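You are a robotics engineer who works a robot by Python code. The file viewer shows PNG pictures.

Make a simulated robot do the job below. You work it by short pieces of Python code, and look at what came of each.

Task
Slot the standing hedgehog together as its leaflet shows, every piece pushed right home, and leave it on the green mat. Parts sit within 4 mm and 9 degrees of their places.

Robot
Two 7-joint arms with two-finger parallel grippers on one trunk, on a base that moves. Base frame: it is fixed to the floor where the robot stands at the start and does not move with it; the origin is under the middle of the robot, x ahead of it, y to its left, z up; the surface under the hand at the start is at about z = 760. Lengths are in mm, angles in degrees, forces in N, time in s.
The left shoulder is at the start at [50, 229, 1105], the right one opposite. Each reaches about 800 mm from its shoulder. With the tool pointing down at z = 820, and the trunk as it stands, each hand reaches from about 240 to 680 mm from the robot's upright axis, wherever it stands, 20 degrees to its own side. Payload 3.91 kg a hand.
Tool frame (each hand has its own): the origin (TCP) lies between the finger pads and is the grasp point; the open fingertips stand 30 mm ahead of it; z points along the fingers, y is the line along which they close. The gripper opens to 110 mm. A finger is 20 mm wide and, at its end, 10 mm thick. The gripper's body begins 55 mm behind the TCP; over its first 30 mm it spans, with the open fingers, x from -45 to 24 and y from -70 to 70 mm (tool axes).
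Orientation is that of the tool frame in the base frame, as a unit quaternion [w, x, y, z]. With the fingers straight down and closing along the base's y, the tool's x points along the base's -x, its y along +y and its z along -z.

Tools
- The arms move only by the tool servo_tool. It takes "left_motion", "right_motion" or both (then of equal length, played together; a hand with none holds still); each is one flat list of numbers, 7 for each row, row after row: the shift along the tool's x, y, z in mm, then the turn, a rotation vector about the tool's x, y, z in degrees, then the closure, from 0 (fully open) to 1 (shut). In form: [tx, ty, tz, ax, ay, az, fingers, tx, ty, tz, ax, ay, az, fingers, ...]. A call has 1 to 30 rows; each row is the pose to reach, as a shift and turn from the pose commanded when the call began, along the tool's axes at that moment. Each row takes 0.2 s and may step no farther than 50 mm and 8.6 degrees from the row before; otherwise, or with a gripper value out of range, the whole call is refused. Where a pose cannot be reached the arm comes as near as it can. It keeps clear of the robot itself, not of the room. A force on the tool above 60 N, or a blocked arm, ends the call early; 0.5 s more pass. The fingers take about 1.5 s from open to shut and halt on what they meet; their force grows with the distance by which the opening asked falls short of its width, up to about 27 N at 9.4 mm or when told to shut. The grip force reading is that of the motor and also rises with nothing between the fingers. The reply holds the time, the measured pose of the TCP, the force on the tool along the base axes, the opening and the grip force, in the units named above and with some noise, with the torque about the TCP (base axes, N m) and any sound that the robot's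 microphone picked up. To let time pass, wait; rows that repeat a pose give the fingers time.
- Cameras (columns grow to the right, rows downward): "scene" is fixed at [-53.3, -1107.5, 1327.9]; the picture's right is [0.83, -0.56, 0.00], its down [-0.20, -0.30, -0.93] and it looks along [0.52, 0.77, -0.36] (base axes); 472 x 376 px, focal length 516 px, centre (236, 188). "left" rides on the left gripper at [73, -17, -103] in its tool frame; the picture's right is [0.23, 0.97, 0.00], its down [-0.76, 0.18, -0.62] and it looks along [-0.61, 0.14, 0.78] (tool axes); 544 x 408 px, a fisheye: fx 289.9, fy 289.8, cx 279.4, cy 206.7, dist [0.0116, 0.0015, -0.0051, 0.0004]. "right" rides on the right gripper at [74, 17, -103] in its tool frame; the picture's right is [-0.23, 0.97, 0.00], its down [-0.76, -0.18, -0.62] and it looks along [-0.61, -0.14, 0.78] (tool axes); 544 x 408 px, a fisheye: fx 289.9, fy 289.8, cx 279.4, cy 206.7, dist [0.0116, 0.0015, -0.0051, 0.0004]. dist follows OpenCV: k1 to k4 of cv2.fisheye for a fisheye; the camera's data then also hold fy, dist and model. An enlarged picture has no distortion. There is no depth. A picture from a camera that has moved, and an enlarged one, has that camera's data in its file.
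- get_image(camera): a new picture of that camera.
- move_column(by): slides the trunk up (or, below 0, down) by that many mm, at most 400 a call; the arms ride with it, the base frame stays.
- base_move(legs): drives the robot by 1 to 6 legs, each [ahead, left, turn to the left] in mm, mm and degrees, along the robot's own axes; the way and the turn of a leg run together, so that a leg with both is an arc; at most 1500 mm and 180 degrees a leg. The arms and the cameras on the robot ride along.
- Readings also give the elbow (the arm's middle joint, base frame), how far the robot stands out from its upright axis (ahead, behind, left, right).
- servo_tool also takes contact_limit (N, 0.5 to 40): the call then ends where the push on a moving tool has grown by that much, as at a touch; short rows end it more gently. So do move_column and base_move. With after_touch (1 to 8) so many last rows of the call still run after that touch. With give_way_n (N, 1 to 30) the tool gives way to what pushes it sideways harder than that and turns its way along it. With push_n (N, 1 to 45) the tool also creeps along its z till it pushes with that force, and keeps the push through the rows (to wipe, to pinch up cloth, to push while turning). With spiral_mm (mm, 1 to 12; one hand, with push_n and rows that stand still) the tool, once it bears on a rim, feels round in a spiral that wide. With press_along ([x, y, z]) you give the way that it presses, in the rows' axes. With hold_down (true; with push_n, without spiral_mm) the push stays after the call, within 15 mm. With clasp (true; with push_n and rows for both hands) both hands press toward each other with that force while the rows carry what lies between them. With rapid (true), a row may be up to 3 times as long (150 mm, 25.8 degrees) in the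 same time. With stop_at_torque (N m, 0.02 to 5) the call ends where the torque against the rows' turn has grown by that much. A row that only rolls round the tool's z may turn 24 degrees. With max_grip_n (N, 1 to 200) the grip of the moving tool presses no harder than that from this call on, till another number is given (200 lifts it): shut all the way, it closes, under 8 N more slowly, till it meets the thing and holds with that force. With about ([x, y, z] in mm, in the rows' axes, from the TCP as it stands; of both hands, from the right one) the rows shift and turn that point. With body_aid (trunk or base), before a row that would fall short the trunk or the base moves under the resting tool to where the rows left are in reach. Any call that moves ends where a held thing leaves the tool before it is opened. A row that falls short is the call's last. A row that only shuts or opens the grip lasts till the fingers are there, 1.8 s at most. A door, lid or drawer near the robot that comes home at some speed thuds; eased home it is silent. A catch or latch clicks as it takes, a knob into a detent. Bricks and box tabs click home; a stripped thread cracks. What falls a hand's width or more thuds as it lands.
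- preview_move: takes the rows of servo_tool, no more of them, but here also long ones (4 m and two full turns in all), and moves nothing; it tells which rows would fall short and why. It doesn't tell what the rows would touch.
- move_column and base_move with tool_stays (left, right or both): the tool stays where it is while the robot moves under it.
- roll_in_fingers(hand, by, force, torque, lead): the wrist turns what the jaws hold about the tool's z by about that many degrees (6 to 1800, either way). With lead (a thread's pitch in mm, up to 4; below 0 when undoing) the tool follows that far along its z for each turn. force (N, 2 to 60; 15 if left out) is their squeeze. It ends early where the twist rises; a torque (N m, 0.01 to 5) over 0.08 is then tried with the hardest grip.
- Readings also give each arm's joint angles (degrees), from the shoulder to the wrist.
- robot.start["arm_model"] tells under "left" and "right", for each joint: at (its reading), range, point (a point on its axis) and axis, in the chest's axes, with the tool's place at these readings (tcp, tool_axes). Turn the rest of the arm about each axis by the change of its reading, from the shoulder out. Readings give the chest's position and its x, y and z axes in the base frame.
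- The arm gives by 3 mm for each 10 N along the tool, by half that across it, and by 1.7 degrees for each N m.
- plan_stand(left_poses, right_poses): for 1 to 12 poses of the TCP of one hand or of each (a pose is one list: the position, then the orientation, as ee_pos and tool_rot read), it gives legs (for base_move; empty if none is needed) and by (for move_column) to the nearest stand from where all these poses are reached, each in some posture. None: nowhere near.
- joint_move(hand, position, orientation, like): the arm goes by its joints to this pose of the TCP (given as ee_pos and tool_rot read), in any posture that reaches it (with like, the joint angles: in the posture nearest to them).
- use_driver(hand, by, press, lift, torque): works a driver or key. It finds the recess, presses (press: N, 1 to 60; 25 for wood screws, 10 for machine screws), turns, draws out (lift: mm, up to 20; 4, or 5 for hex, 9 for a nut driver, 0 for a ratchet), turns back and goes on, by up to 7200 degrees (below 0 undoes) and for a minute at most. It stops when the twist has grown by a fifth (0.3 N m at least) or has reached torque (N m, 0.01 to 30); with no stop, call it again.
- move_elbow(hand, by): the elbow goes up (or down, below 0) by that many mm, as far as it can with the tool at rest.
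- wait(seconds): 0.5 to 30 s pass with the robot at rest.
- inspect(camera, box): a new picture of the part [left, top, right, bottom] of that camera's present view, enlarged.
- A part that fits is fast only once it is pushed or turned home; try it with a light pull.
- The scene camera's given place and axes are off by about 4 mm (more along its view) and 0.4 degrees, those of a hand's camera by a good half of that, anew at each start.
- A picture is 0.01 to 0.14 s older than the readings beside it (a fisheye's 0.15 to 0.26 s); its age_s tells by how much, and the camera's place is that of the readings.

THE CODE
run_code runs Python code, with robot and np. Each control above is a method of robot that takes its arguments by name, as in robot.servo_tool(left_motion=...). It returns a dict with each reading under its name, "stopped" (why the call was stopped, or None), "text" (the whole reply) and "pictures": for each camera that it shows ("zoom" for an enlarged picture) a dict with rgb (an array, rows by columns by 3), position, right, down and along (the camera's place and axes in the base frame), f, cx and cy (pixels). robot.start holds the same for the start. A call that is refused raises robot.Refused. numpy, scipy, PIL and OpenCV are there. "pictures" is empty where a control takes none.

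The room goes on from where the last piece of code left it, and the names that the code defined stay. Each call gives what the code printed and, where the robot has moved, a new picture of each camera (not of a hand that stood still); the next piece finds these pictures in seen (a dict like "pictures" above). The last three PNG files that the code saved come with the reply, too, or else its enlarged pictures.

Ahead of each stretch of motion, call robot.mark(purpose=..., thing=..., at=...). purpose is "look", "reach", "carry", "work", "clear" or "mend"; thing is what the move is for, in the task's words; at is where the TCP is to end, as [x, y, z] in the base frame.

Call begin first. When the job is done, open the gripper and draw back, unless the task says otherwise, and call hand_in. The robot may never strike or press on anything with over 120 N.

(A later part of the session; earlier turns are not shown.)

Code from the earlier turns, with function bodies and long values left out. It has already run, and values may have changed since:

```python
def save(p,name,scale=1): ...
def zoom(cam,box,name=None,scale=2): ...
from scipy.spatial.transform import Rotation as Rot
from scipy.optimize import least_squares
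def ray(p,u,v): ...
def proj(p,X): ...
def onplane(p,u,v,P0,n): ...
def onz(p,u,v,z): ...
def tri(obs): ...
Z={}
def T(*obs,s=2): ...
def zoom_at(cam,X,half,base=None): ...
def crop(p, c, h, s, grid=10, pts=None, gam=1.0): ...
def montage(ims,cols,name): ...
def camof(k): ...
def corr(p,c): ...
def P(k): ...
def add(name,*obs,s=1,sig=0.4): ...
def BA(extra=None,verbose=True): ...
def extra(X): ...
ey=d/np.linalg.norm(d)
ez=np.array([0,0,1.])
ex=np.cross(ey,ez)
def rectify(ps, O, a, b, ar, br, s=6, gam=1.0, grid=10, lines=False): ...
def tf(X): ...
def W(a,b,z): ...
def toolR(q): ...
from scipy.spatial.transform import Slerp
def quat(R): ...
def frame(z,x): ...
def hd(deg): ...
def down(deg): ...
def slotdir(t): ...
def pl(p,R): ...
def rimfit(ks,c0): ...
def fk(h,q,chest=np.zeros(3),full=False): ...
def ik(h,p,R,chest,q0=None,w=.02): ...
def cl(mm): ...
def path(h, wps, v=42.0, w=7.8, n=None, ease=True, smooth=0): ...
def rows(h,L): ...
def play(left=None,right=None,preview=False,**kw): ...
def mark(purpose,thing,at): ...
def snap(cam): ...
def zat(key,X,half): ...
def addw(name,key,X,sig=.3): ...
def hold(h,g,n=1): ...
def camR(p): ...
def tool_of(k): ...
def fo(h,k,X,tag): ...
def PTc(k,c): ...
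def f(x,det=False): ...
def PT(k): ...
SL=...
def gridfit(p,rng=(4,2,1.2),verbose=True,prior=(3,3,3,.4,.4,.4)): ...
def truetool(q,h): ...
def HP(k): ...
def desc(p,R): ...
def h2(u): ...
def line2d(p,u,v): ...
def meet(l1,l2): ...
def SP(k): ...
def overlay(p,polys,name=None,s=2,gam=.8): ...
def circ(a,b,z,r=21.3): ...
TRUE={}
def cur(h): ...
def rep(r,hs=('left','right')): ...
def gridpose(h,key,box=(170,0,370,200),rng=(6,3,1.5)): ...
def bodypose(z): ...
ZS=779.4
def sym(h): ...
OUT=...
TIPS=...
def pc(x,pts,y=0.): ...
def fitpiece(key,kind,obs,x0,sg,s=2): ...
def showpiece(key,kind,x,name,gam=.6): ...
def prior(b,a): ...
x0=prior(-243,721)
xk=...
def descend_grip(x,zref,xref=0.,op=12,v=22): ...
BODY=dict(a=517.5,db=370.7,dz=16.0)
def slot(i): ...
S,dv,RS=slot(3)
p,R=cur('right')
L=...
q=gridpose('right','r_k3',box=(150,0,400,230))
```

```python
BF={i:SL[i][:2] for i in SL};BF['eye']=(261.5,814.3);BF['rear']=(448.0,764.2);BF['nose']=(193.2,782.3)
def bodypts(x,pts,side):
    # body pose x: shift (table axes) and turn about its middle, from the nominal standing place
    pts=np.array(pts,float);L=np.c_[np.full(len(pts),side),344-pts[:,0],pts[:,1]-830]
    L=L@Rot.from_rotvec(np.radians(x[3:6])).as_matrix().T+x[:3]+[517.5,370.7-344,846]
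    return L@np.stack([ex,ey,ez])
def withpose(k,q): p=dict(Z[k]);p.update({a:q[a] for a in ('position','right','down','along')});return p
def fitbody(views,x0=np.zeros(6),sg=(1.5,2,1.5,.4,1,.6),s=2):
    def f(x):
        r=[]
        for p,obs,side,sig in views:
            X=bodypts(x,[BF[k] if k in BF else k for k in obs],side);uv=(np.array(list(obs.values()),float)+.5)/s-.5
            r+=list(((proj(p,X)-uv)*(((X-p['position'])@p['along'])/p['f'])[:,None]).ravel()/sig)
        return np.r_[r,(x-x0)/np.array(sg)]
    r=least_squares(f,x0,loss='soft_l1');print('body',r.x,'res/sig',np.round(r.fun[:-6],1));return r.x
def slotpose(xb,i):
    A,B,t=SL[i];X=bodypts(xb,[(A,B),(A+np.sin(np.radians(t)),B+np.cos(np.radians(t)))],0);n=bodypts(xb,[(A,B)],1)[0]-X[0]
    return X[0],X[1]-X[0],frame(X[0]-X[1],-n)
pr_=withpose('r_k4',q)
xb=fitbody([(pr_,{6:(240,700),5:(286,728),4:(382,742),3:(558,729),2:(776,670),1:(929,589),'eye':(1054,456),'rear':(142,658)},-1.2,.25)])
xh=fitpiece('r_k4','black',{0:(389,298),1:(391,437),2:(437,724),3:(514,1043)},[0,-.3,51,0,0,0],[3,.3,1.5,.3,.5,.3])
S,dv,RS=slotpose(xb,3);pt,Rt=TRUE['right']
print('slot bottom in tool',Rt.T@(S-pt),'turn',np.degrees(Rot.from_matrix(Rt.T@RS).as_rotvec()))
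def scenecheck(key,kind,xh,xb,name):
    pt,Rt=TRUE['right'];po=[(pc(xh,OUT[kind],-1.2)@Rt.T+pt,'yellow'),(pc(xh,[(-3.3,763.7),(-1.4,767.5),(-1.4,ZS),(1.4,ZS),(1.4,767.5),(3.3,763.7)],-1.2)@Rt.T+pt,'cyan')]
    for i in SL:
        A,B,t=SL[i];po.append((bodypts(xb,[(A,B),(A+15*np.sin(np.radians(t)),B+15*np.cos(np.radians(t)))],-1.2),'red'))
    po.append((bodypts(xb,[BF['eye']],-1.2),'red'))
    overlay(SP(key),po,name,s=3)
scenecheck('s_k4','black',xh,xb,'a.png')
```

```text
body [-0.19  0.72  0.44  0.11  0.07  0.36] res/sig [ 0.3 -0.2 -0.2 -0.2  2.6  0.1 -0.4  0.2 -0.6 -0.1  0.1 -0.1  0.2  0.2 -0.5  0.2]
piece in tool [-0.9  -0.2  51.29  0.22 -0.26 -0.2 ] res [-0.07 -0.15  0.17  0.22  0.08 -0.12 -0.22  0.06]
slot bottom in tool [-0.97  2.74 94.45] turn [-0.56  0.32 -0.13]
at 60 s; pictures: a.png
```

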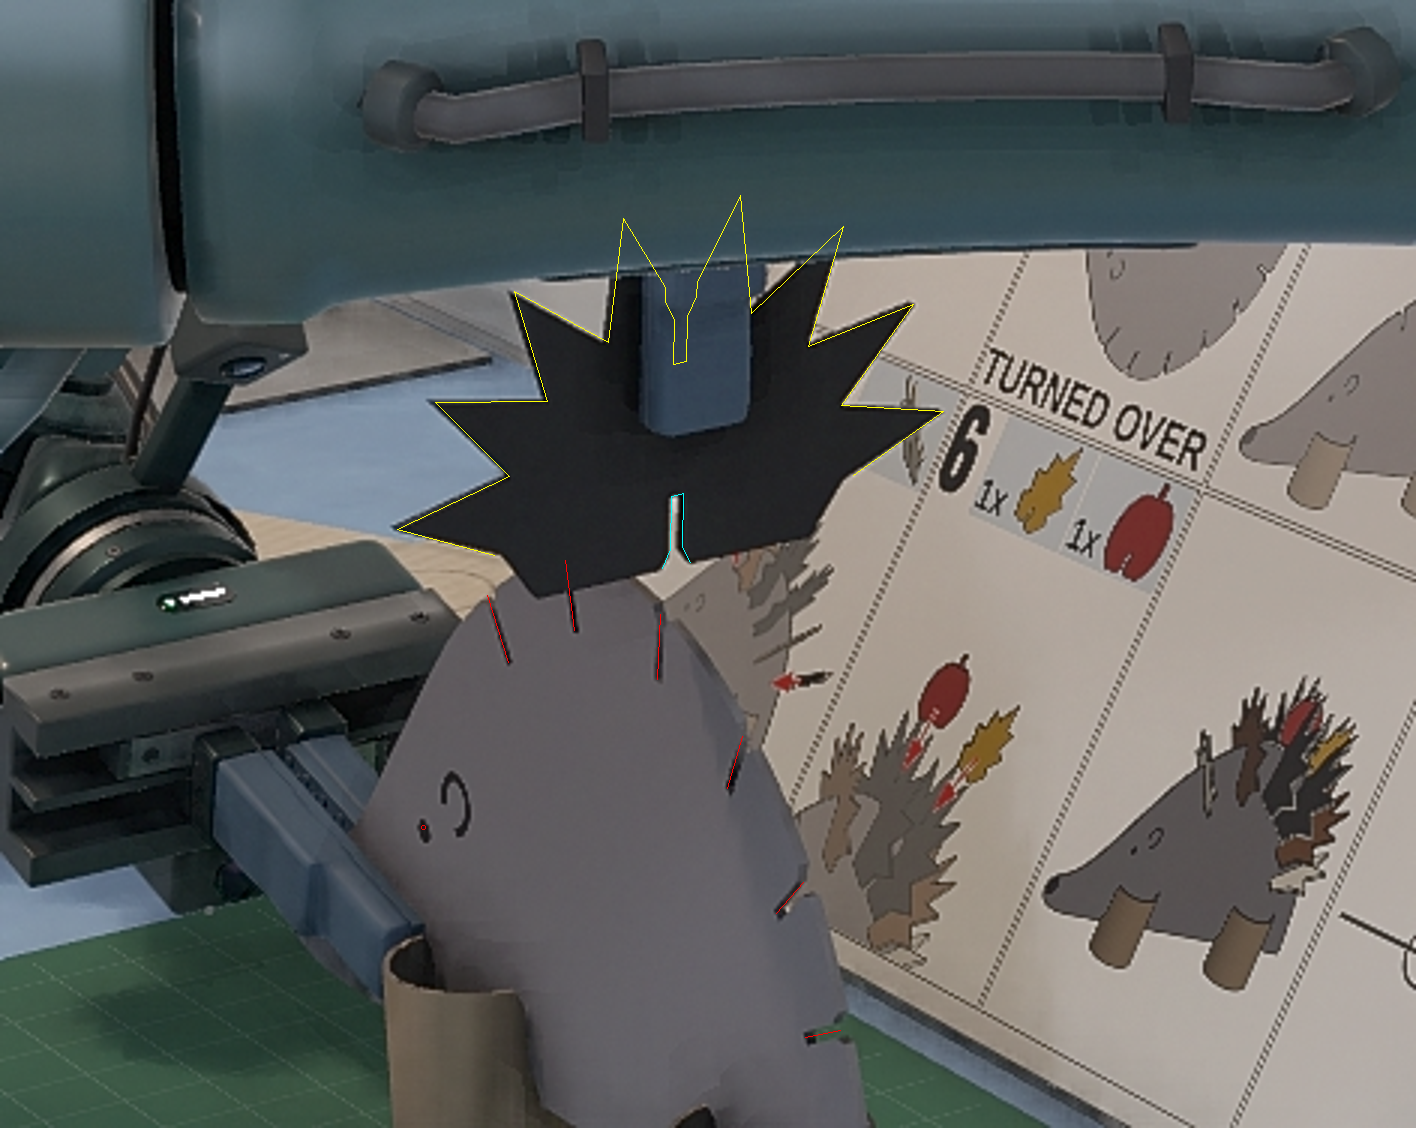

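```python
def insert(S,dv,RS,xh,gap0=31.2,lim=4,over=2.5):
    pt,Rt=cur('right');Rn=RS@Rot.from_rotvec(np.radians(xh[3:6])).as_matrix().T
    d0=(pt+Rt@xh[:3]-S)@dv
    ds=[(d0+gap0+2)/2,gap0+2]+list(np.linspace(gap0-2,2,int((gap0-4)/4.5)+1))+[0,-over]
    print('start depth',round(d0,1))
    return play(right=[(S+dv*d-Rn@xh[:3],Rn,1.) for d in ds],contact_limit=lim)
def where(xh,S,RS,key):
    q=gridpose('right',key,box=(150,0,400,230));pt,Rt=TRUE['right'];print('piece ref from slot bottom (x,y,depth short)',RS.T@(pt+Rt@xh[:3]-S)*[1,1,-1]);return q
mark('work','first black spine piece',S+dv*51)
r=insert(S,dv,RS,xh)
q=where(xh,S,RS,'r_k5')
Z['r_k6']=zoom('right',[210,0,350,190],'a.png');Z['s_k6']=zoom('scene',[130,125,220,215],'b.png')
```

```text
start depth 43.2
t 62.3 stopped: stopped in row 8 (right hand): the force on the tool changed by as much as was asked; the commanded pose now lies on the row's line, as far along as the tool got
  right tf [519.92  -6.04 959.6 ] z [-0.006, 0.164, -0.986] F [-0.1  0.1  0.2] Tq [0.0, 0.04, -0.01] open 2.2 gf 27.2 q [ 84.  28. -76. 124. -88.  93. -87.]
gridfit n 456 med res 0.028 shift [-0.67 -0.16 -0.28] rot [ 0.02  0.11 -0.3 ]
right grid p [517.7   -6.71 960.58]  x [-1.0, -0.0017, 0.0048] z [-0.005, 0.1615, -0.9869]
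piece ref from slot bottom (x,y,depth short) [-0.8   1.72 14.85]
at 62 s; pictures: scene, right, a.png, b.png
```

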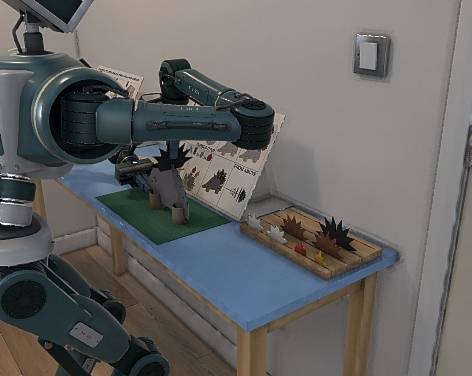

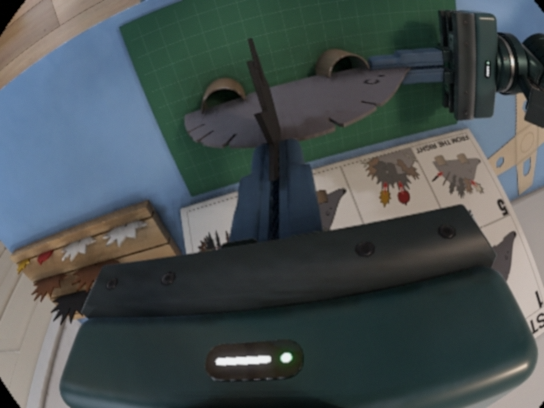

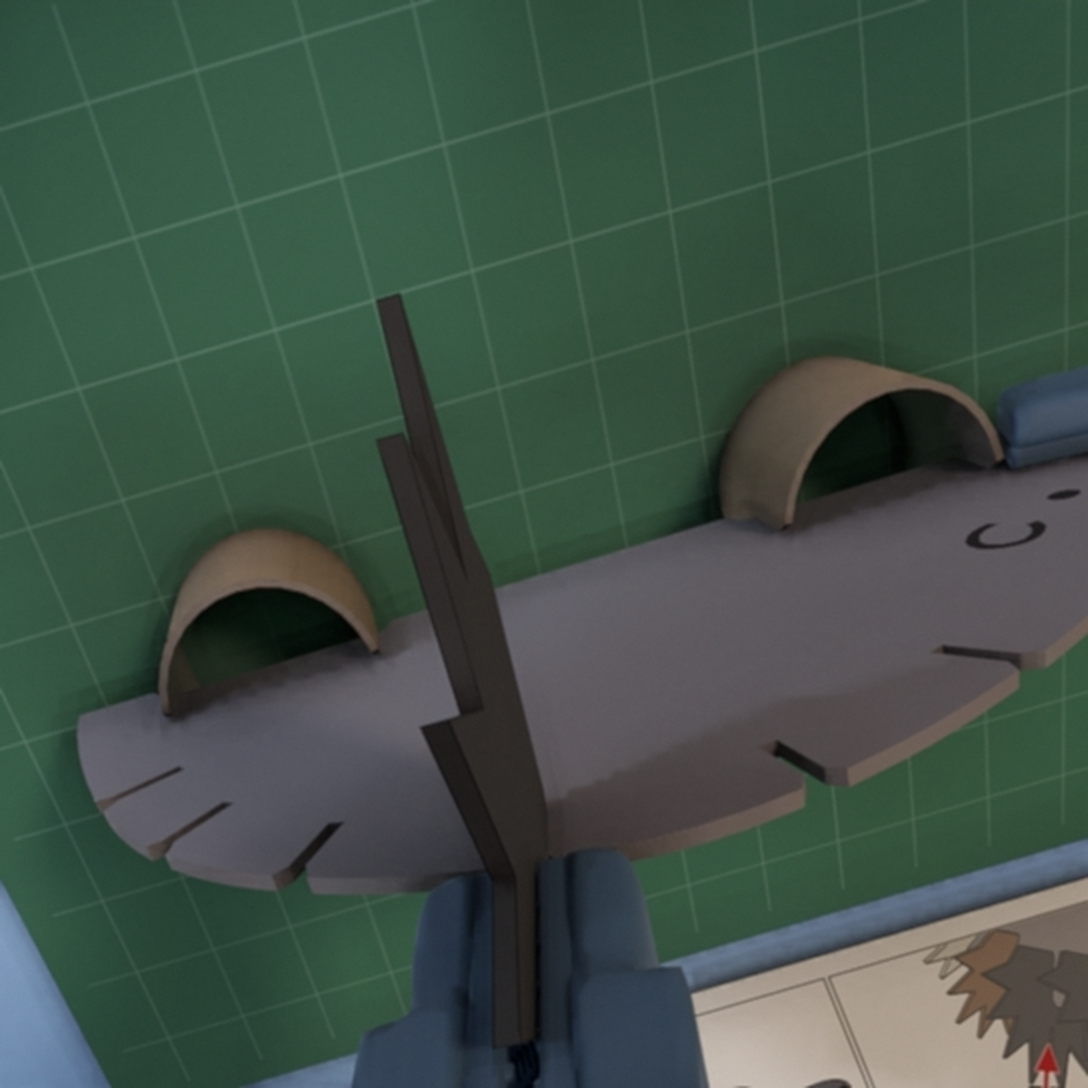

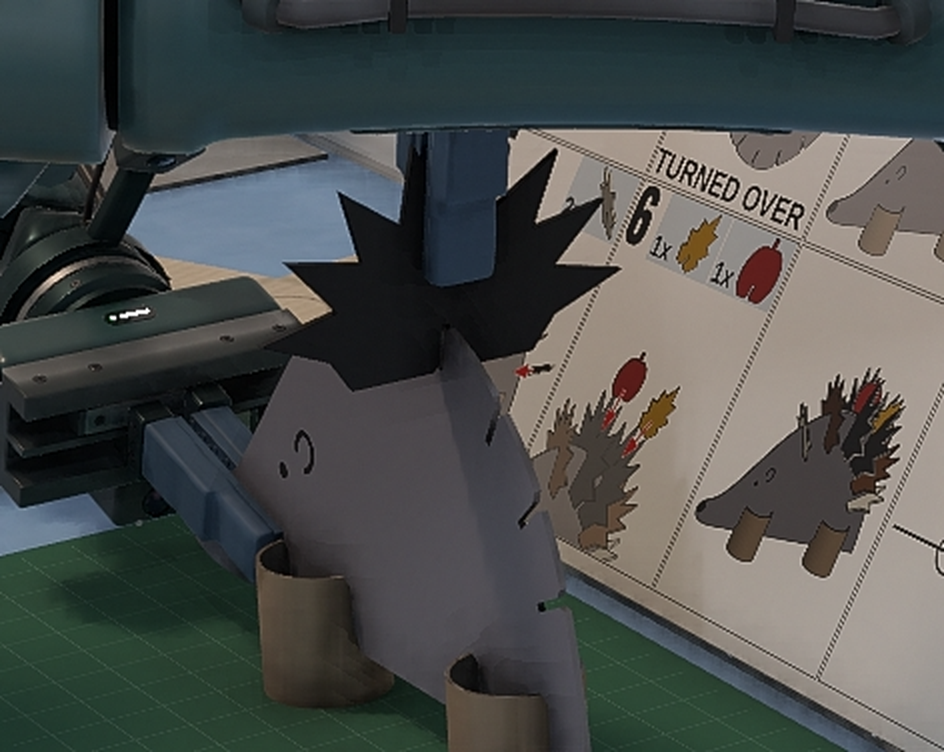

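```python
xb=fitbody([(withpose('r_k6',q),{6:(181,768),5:(228,803),4:(337,823),2:(771,743),1:(937,648),'eye':(1064,494),'rear':(80,717)},-1.2,.25)],x0=xb)
S,dv,RS=slotpose(xb,3);pt,Rt=TRUE['right'];e=RS.T@(pt+Rt@xh[:3]-S);print(e)
def finish(S,dv,RS,xh,lim=6,over=3):
    pt,Rt=cur('right');d0=(pt+Rt@xh[:3]-S)@dv
    ds=[d0]+list(np.linspace(d0-2,2,max(2,int(d0/4))))+[0,-over]
    return play(right=[(S+dv*d-Rt@xh[:3],Rt,1.) for d in ds],contact_limit=lim)
r=finish(S,dv,RS,xh)
q=where(xh,S,RS,'r_k7')
Z['r_k8']=zoom('right',[210,0,350,190],'a.png');Z['s_k8']=zoom('scene',[130,125,220,215],'b.png')
```

```text
body [0.25 0.89 0.51 0.12 0.25 0.54] res/sig [ 0.3  0.2  0.3  0.   0.1  0.  -0.9 -0.2  0.2 -0.2  0.3  0.2 -0.5 -0.1]
[ -0.09   1.55 -14.81]
t 64.4 stopped: stopped in row 6 (right hand): the force on the tool changed by as much as was asked; the commanded pose now lies on the row's line, as far along as the tool got
  right tf [519.54  -5.62 943.5 ] z [-0.006, 0.164, -0.986] F [-0.01 -0.2   0.5 ] Tq [-0.02, -0.03, 0.0] open 2.2 gf 27.0 q [ 82.  28. -77. 124. -91.  92. -87.]
gridfit n 403 med res 0.017 shift [-0.16 -1.24  2.34] rot [ 0.03  0.13 -0.22]
right grid p [516.87  -5.14 945.23]  x [-1.0, -0.0014, 0.0043] z [-0.0045, 0.1617, -0.9868]
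piece ref from slot bottom (x,y,depth short) [ 0.64  0.79 -0.61]
at 64 s; pictures: scene, right, a.png, b.png
```

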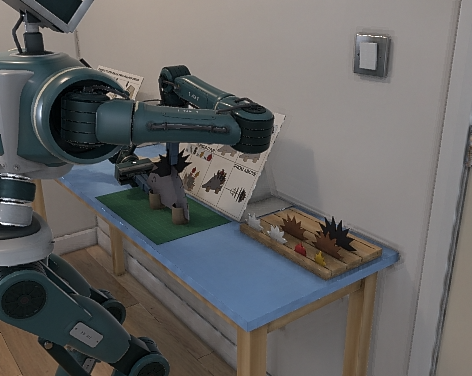

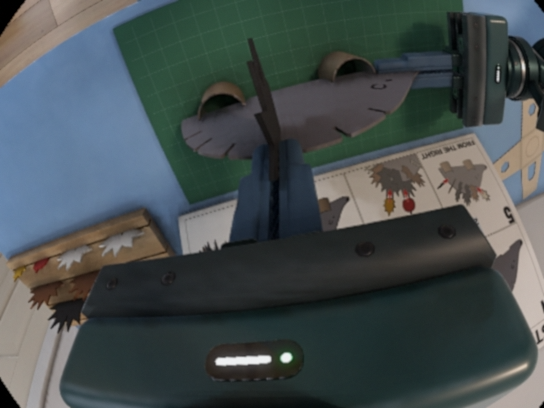

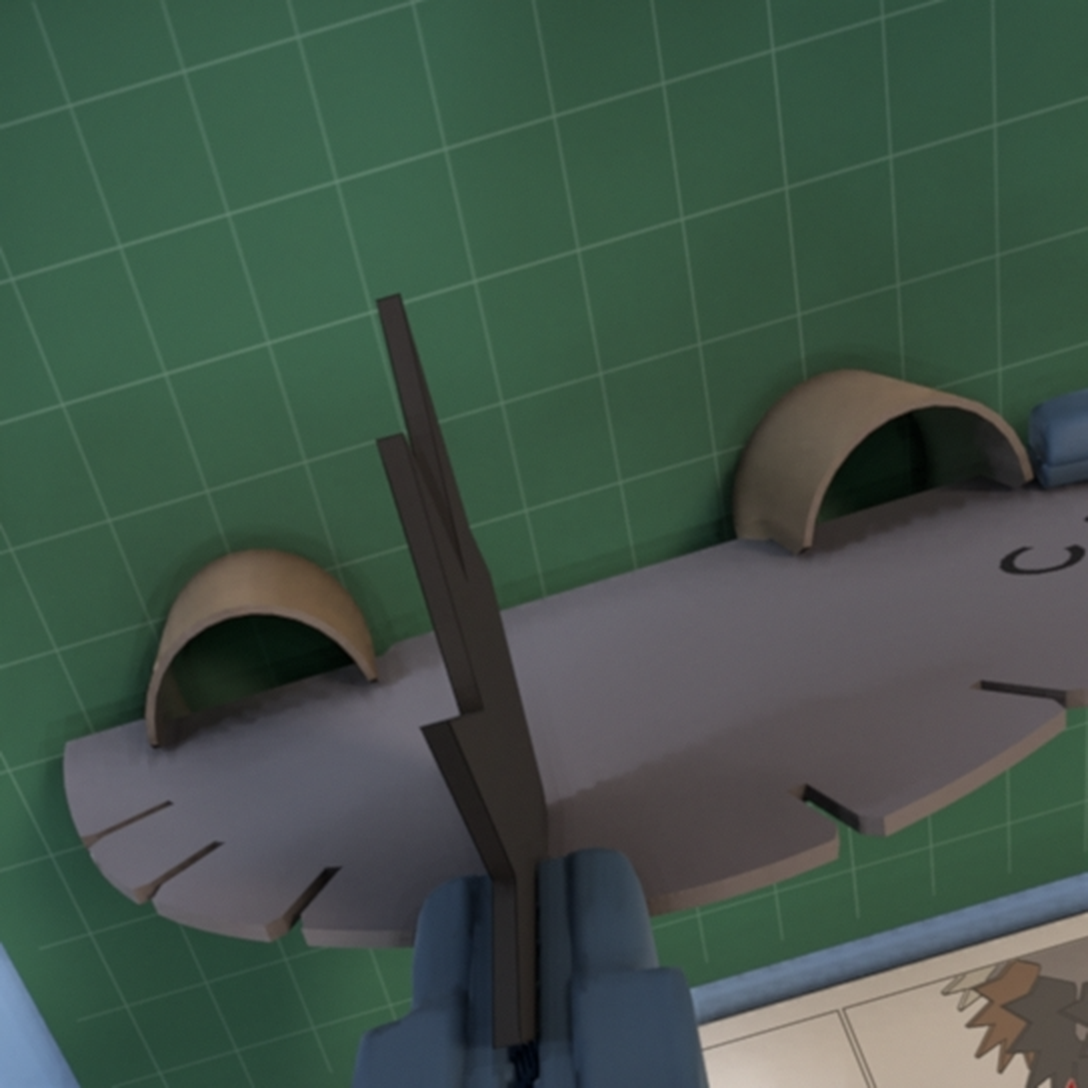

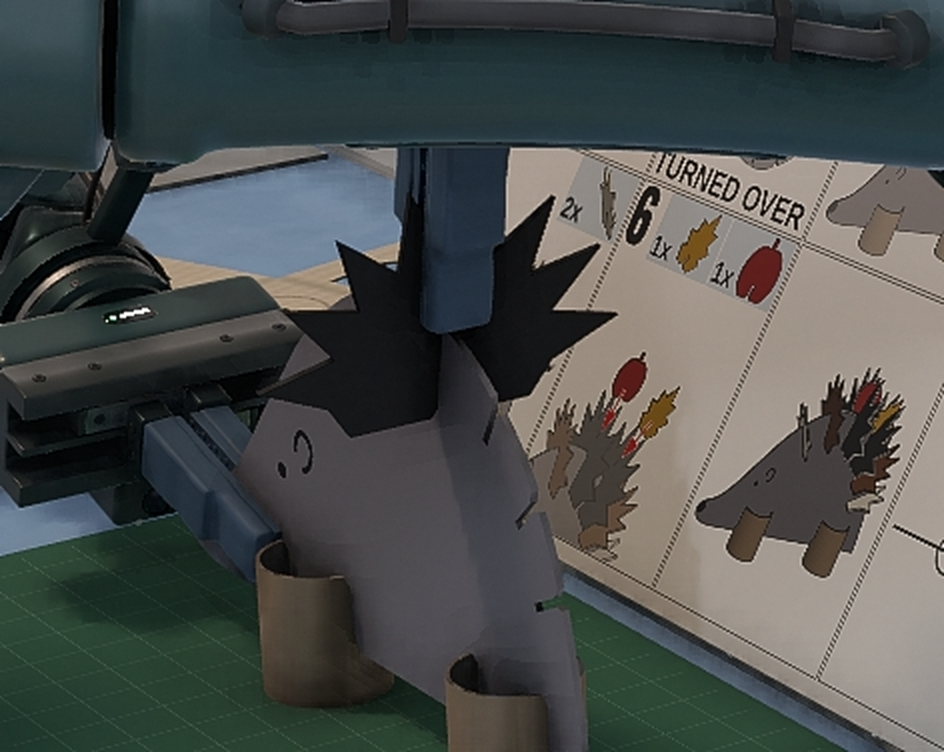

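```python
p,R=cur('right')
r=play(right=[(p+R[:,2]*d,R,1.) for d in (2,4,4,4)]);print(r.get('right_mean force'))
p,R=cur('right')
r=play(right=[(p-R[:,2]*d,R,1.) for d in (4,7,7,7)]);print(r.get('right_mean force'),r.get('left_mean force'))
q=where(xh,S,RS,'r_k9')
```

```text
t 65.3 stopped: None
  right tf [519.53  -5.82 943.4 ] z [-0.004, 0.168, -0.986] F [ 0.27 -0.71  7.1 ] Tq [0.01, 0.02, 0.03] open 2.2 gf 27.4 q [ 82.  28. -77. 124. -91.  92. -88.]
[-0.5, -0.86, 7.32]
t 66.2 stopped: None
  right tf [518.24  -5.67 947.9 ] z [-0.004, 0.164, -0.987] F [-0.1  0.1 -0.2] Tq [-0.03, -0.03, -0.02] open 2.2 gf 27.3 q [ 82.  28. -77. 124. -90.  92. -87.]
[0.17, -0.12, -0.53] [0.19, 0.06, 0.24]
gridfit n 421 med res 0.017 shift [-1.48 -0.97  1.2 ] rot [ 0.03  0.25 -0.22]
right grid p [516.8   -5.58 948.25]  x [-1.0, -0.0009, 0.0036] z [-0.0037, 0.1614, -0.9869]
piece ref from slot bottom (x,y,depth short) [0.69 0.8  2.44]
at 66 s; pictures: scene, right, 193_zoom.png
```

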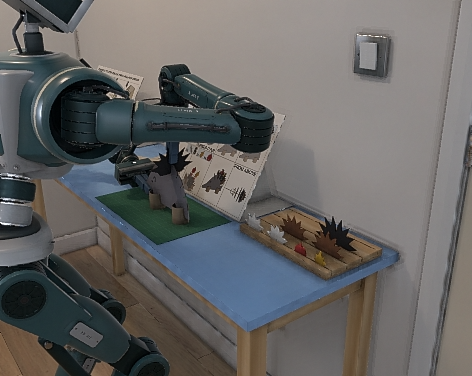

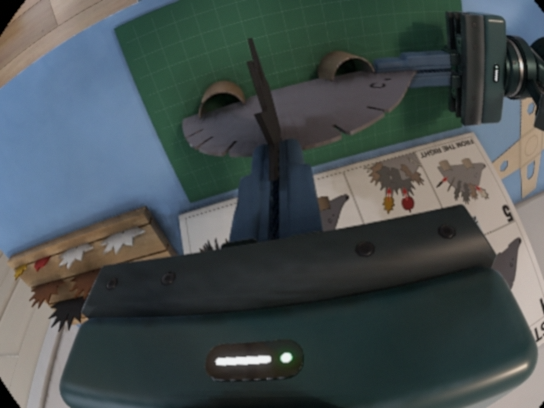

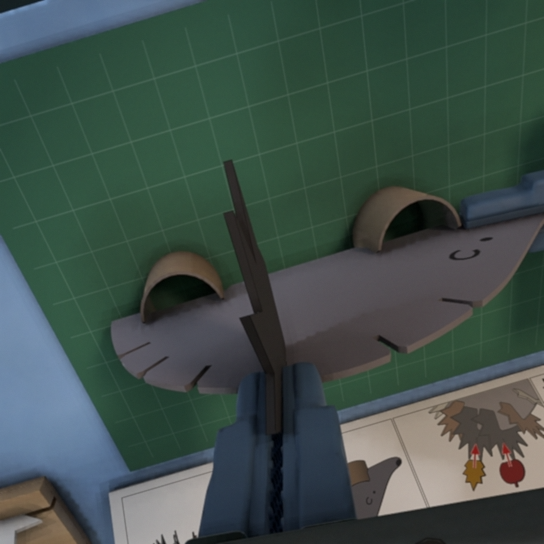

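```python
p,R=cur('right')
play(right=[(p+R[:,2]*d,R,1.) for d in (2.5,4.2,4.8)])
def leave_to(thing,a,b,ztip,zgrip,out=52,op=13,via=None):
    p,R=cur('right')
    mark('clear','placed piece',p-R[:,2]*out)
    play(right=[(p,R,cl(op))])
    mark('reach',thing,W(a,b,zgrip))
    p1=p-R[:,2]*out;t=W(a,b,ztip+30+17)
    Rm=Slerp([0,1],Rot.from_matrix([R,down(90)]))(.62).as_matrix()
    mid=(p1+t)/2;mid[2]=max(p1[2],t[2]+45)
    wp=[(p1,R,cl(op+2))]+(via or [(mid,Rm,cl(20))])+[(t+W(-3,6,32),down(90),cl(22)),(t,down(90),cl(22))]
    L=path('right',wp,smooth=1)
    r=robot.preview_move(right_motion=rows('right',L[:30]))
    if 'every row' not in r['text']: print(r['text']);return L
    play(right=L)
leave_to('second black spine piece',720,-390,842,830)
Z['r_n1']=zoom('right',[200,0,360,190],'a.png')
Z['s_d2']=zoom('scene',[125,130,225,230],'b.png')
```

```text
t 67.0 stopped: None
  right tf [518.77  -4.79 944.5 ] z [-0.004, 0.166, -0.986] F [-0.08  0.5   2.8 ] Tq [0.05, -0.02, -0.01] open 2.2 gf 27.4 q [ 82.  28. -77. 124. -91.  92. -87.]
t 67.6 stopped: None
  right tf [518.05  -5.26 942.6 ] z [-0.01, 0.16, -0.987] F [-0.6  -0.07 -0.1 ] Tq [0.01, -0.01, -0.01] open 13.5 gf 0.0 q [ 82.  28. -77. 124. -91.  92. -87.]
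t 71.4 stopped: None
  right tf [ 721.28 -390.94  887.2 ] z [0.0, 0.0, -1.0] F [ 0.4  -0.02 -1.  ] Tq [0.01, -0.01, -0.02] open 21.1 gf 0.0 q [ 80.  54. -78.  69. -97.  91. -78.]
at 71 s; pictures: scene, right, a.png, b.png
```

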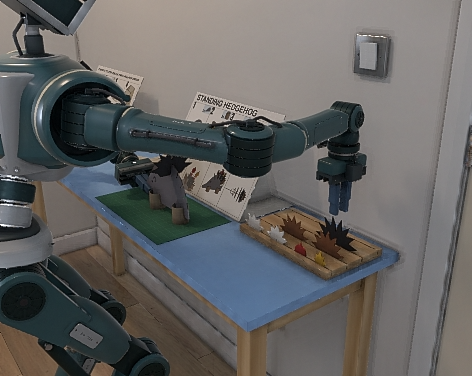

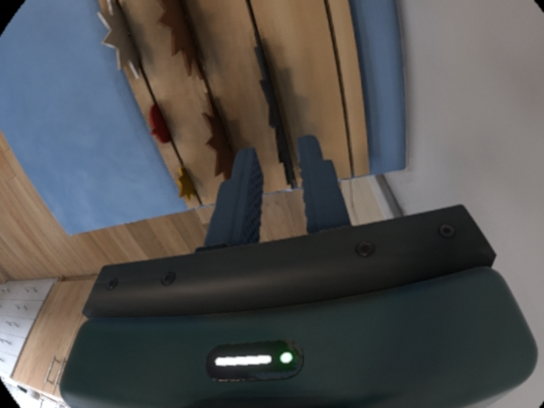

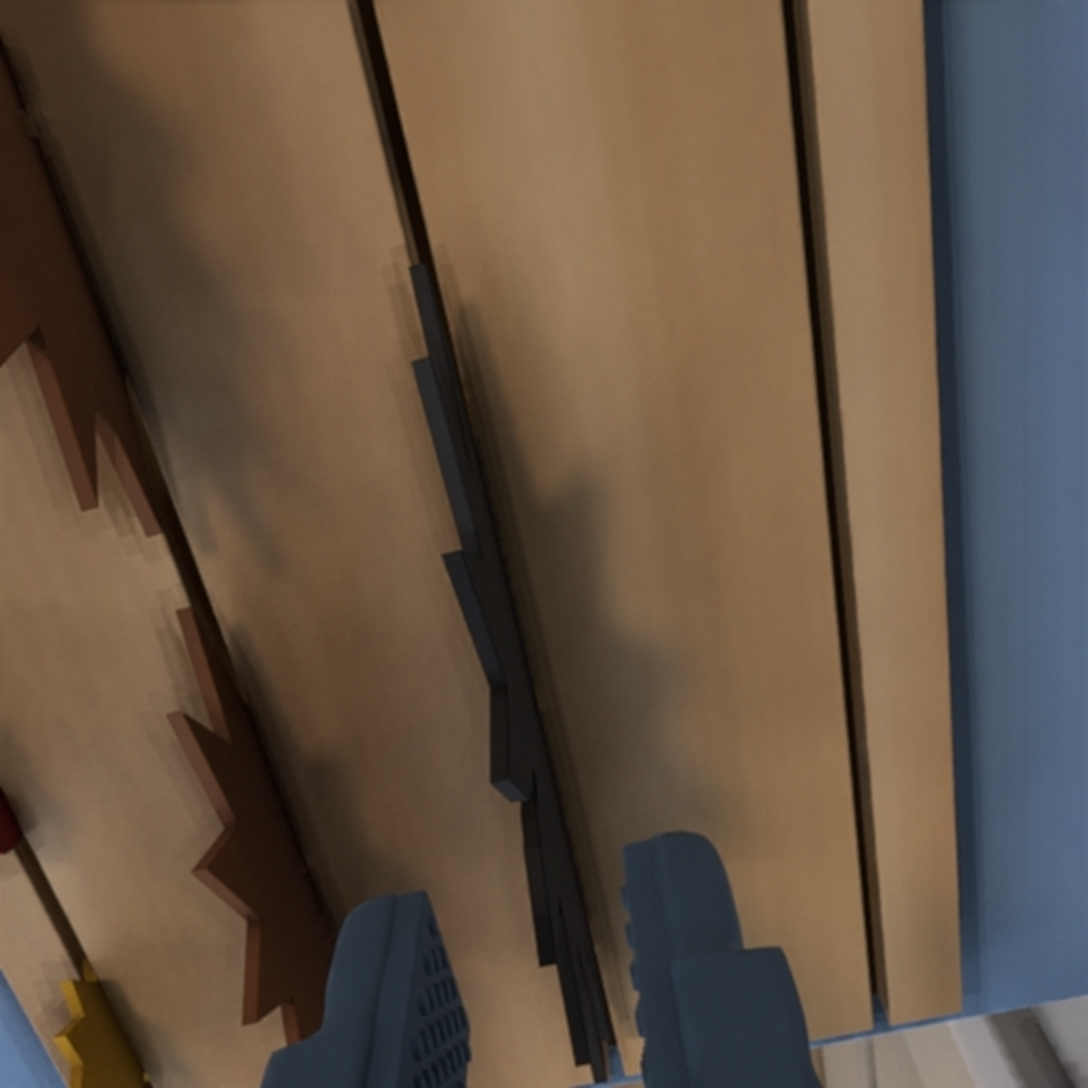

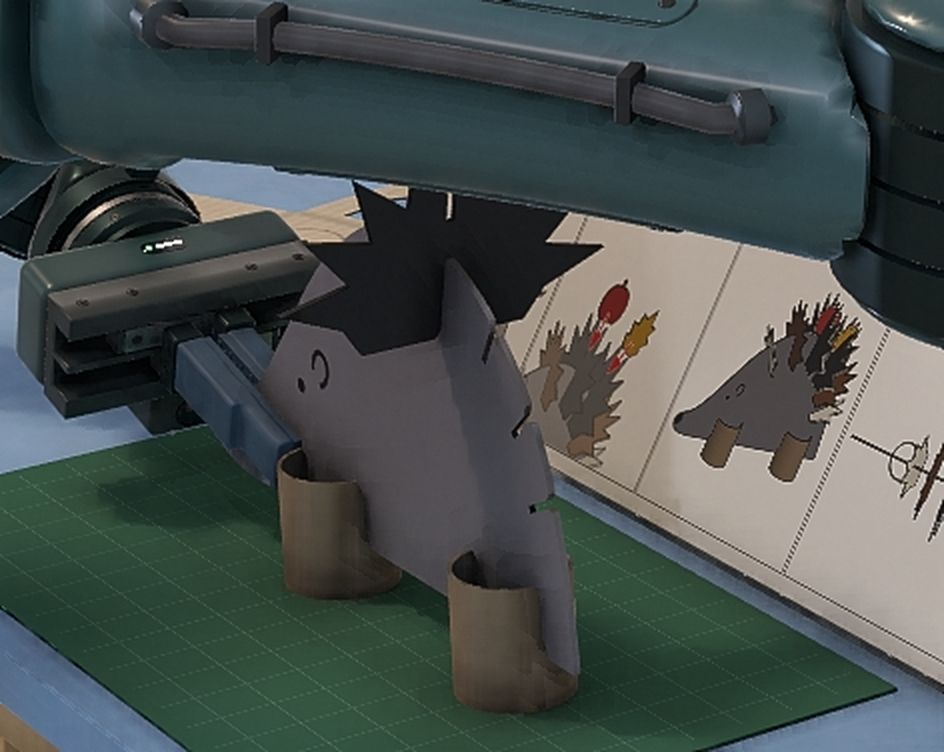

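```python
xk=fitpiece('r_n1','black',{0:(418,266),1:(421,361),2:(452,553),3:(499,782),4:(547,965),5:(582,1065)},prior(-390,720),[5,5,1.5,3,.4,.7])
descend_grip(xk,51)
def carry(thing,i,zref,lift,gap=7,via=None,pose=None,off=np.zeros(3),gap0=31.2,lead=30):
    S,dv,RS=pose or slotpose(xb,i);p,R=cur('right');t=S+dv*(zref+gap0+gap)+off
    mark('carry',thing,S+dv*zref+off)
    sl=Slerp([0,1],Rot.from_matrix([R,RS]));p2=p+W(-8,0,lift);t1=t+dv*lead
    mid=(p2+t1)/2+W(-15,-15,0);mid[2]=max(p2[2],t1[2]-15)+12
    wp=[(p+[0,0,25],R,1.),(p2,sl(.08).as_matrix(),1.)]+(via or [(mid,sl(.6).as_matrix(),1.)])+[(t1,RS,1.)]
    L=path('right',wp,smooth=1,ease=False)
    L=[((p+L[0][0])/2*1.0*np.array([0,0,1])+p*np.array([1,1,0]),R,1.)]+L+[(t+dv*lead*.45,RS,1.),(t+dv*lead*.12,RS,1.),(t,RS,1.)]
    r=robot.preview_move(right_motion=rows('right',L[:30]))
    if 'every row' not in r['text']: print(r['text']);return L
    play(right=L)
carry('second black spine piece',4,51,85)
q=gridpose('right','r_n3',box=(150,0,400,230))
Z['r_n4']=zoom('right',[210,0,350,190],'a.png')
Z['s_n4']=zoom('scene',[135,120,225,210])
```

```text
piece in tool [ -1.65  -2.49 113.03  -0.21  -0.04   0.29] res [-0.05 -0.13  0.08  0.09 -0.11 -0.08  0.01 -0.11  0.04  0.17  0.04  0.12]
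t 73.7 stopped: None
  right tf [ 718.46 -391.22  826.3 ] z [-0.004, 0.004, -1.0] F [-1.7   0.07  0.1 ] Tq [0.03, 0.12, -0.03] open 2.3 gf 27.1 q [ 74.  53. -79.  67. -98.  84. -78.]
t 77.6 stopped: None
  right tf [518.6  -64.64 956.6 ] z [-0.005, 0.461, -0.888] F [-0.4   0.12 -0.5 ] Tq [-0.01, 0.01, -0.01] open 2.3 gf 27.1 q [  77.   52.  -70.  132.  -83.   76. -105.]
gridfit n 550 med res 0.002 shift [-1.   -3.92  4.68] rot [ 0.15  0.1  -0.23]
right grid p [516.71 -67.83 960.6 ]  x [-0.9999, -0.0163, -0.0007] z [-0.0068, 0.4584, -0.8887]
at 78 s; pictures: scene, right, a.png
```

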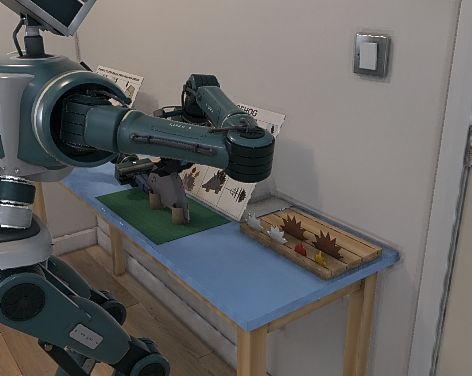

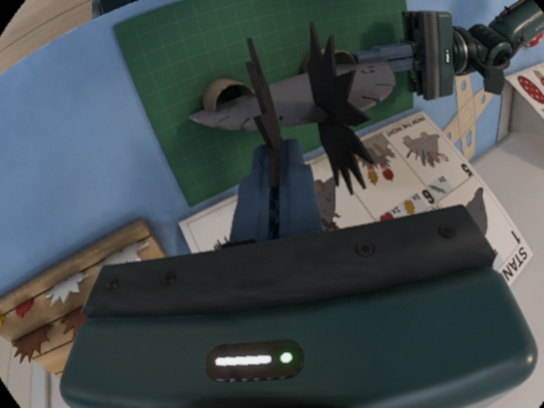

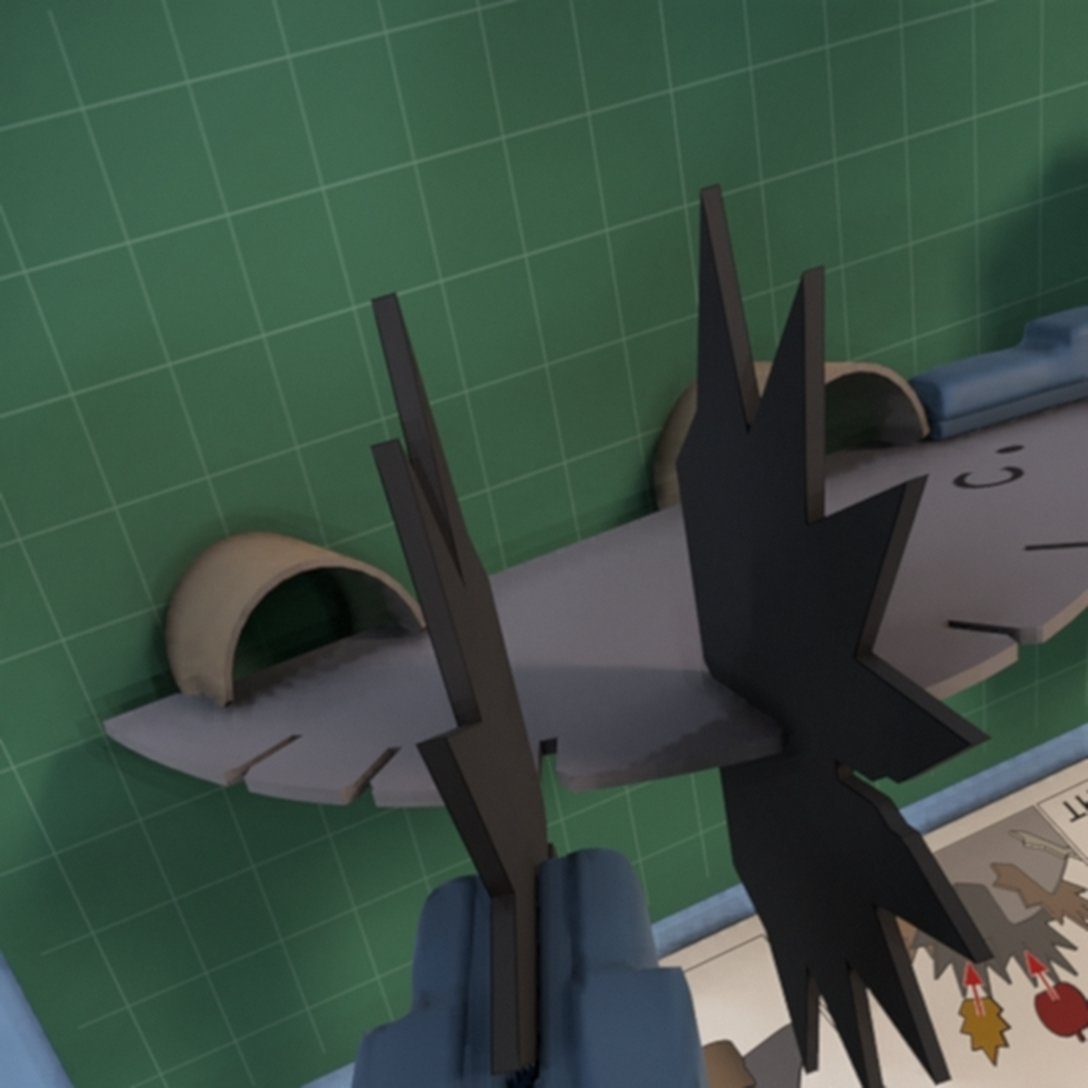

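```python
xb=fitbody([(withpose('r_n4',q),{6:(296,735),5:(394,748),4:(549,740),2:(948,623),1:(1024,547),'eye':(1010,449),'rear':(104,724)},-1.2,.25)],x0=xb)
xh=fitpiece('r_n4','black',{0:(384,297),1:(385,444),2:(432,741),3:(512,1072)},[0,-.3,51,0,0,0],[3,.3,2.5,.3,.5,.3])
S,dv,RS=slotpose(xb,4);pt,Rt=TRUE['right']
print('slot bottom in tool',Rt.T@(S-pt),'turn',np.degrees(Rot.from_matrix(Rt.T@RS).as_rotvec()))
scenecheck('s_n4','black',xh,xb,'a.png')
```

```text
body [-0.19  1.19  0.62  0.16 -0.08  0.36] res/sig [ 0.8  0.7  0.8  0.1  0.1 -0.3 -2.7 -0.4 -0.2  0.2  0.8 -0.  -1.8 -0.1]
piece in tool [-0.43 -0.21 46.89  0.15 -0.02 -0.16] res [-0.09 -0.09  0.17  0.16  0.11 -0.04 -0.23 -0.04]
slot bottom in tool [-1.54  1.27 92.61] turn [-0.28 -0.3   0.5 ]
at 78 s; pictures: a.png
```

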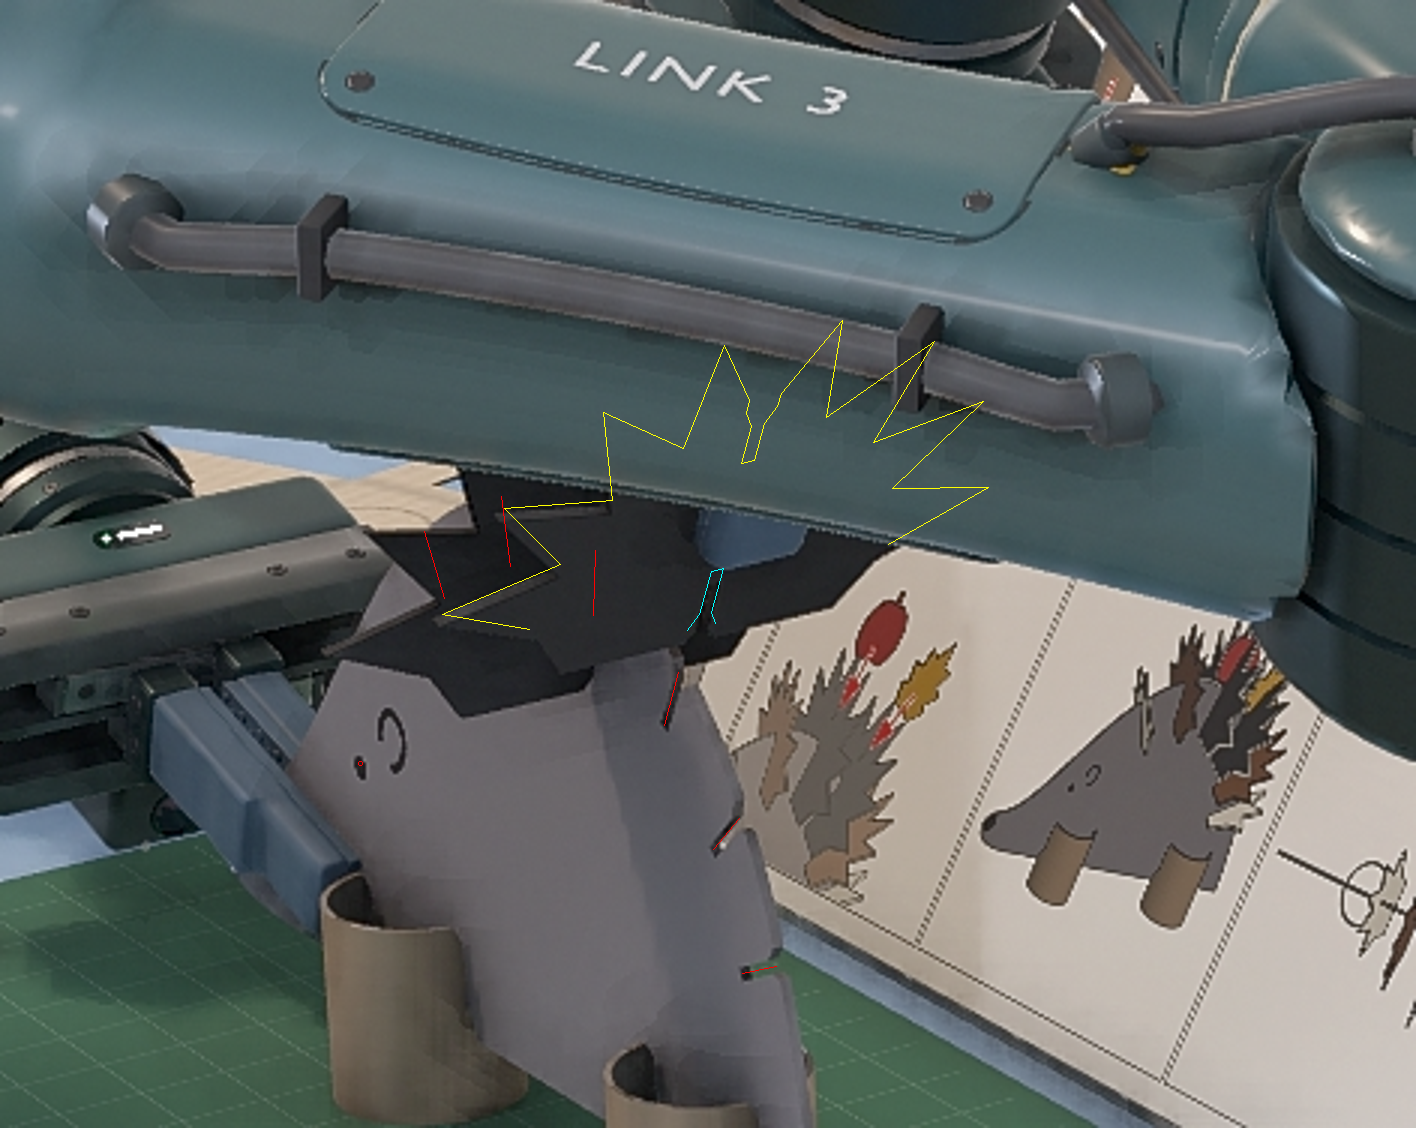

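```python
xh=fitpiece('r_n4','black',{0:(384,297),1:(385,444),2:(432,741),3:(512,1072)},[0,-.3,48.8,0,0,0],[3,.3,.3,.3,.4,.3])
def insert(S,dv,RS,xh,gap0=31.2,lim=6,over=3,step=4.5):
    pt,Rt=cur('right');Rn=RS@Rot.from_rotvec(np.radians(xh[3:6])).as_matrix().T
    rv=np.degrees(Rot.from_matrix(Rt.T@Rn).as_rotvec());rv=np.sign(rv)*np.maximum(abs(rv)-.5,0);Rn=Rt@Rot.from_rotvec(np.radians(rv)).as_matrix()
    e=RS.T@(pt+Rt@xh[:3]-S);d0=-e[2];print('start offset',e,'turn',rv)
    ds=[(d0+gap0+2)/2] if d0>gap0+8 else []
    ds+=[min(gap0+2,d0-1)]+list(np.linspace(gap0-2,2,int((gap0-4)/step)+1))+[0,-over]
    return play(right=[(S+dv*d-Rn@xh[:3],Rn,1.) for d in ds],contact_limit=lim)
mark('work','second black spine piece',S+dv*49)
r=insert(S,dv,RS,xh)
q=where(xh,S,RS,'r_n5')
Z['r_n6']=zoom('right',[210,0,350,190],'a.png');Z['s_n6']=zoom('scene',[135,135,225,225],'b.png')
```

```text
piece in tool [-0.45 -0.29 48.45  0.05  0.49 -0.18] res [-0.09 -0.08  0.21  0.32  0.14  0.01 -0.26 -0.35]
start offset [  0.85  -1.36 -44.18] turn [-0.   -0.29  0.17]
t 80.3 stopped: stopped in row 11 (right hand): the force on the tool changed by as much as was asked; the commanded pose now lies on the row's line, as far along as the tool got
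  right tf [519.45 -44.86 921.8 ] z [0.001, 0.459, -0.888] F [-0.73 -0.77  1.8 ] Tq [0.02, 0.02, 0.01] open 2.3 gf 27.6 q [  73.   49.  -74.  132.  -90.   73. -103.]
gridfit n 450 med res 0.036 shift [-0.28 -0.44  0.75] rot [ 0.19  0.14 -0.22]
right grid p [517.64 -47.05 922.83]  x [-0.9999, -0.0095, -0.0051] z [0.0002, 0.4598, -0.888]
piece ref from slot bottom (x,y,depth short) [-0.51 -0.35  1.09]
at 80 s; pictures: scene, right, a.png, b.png
```

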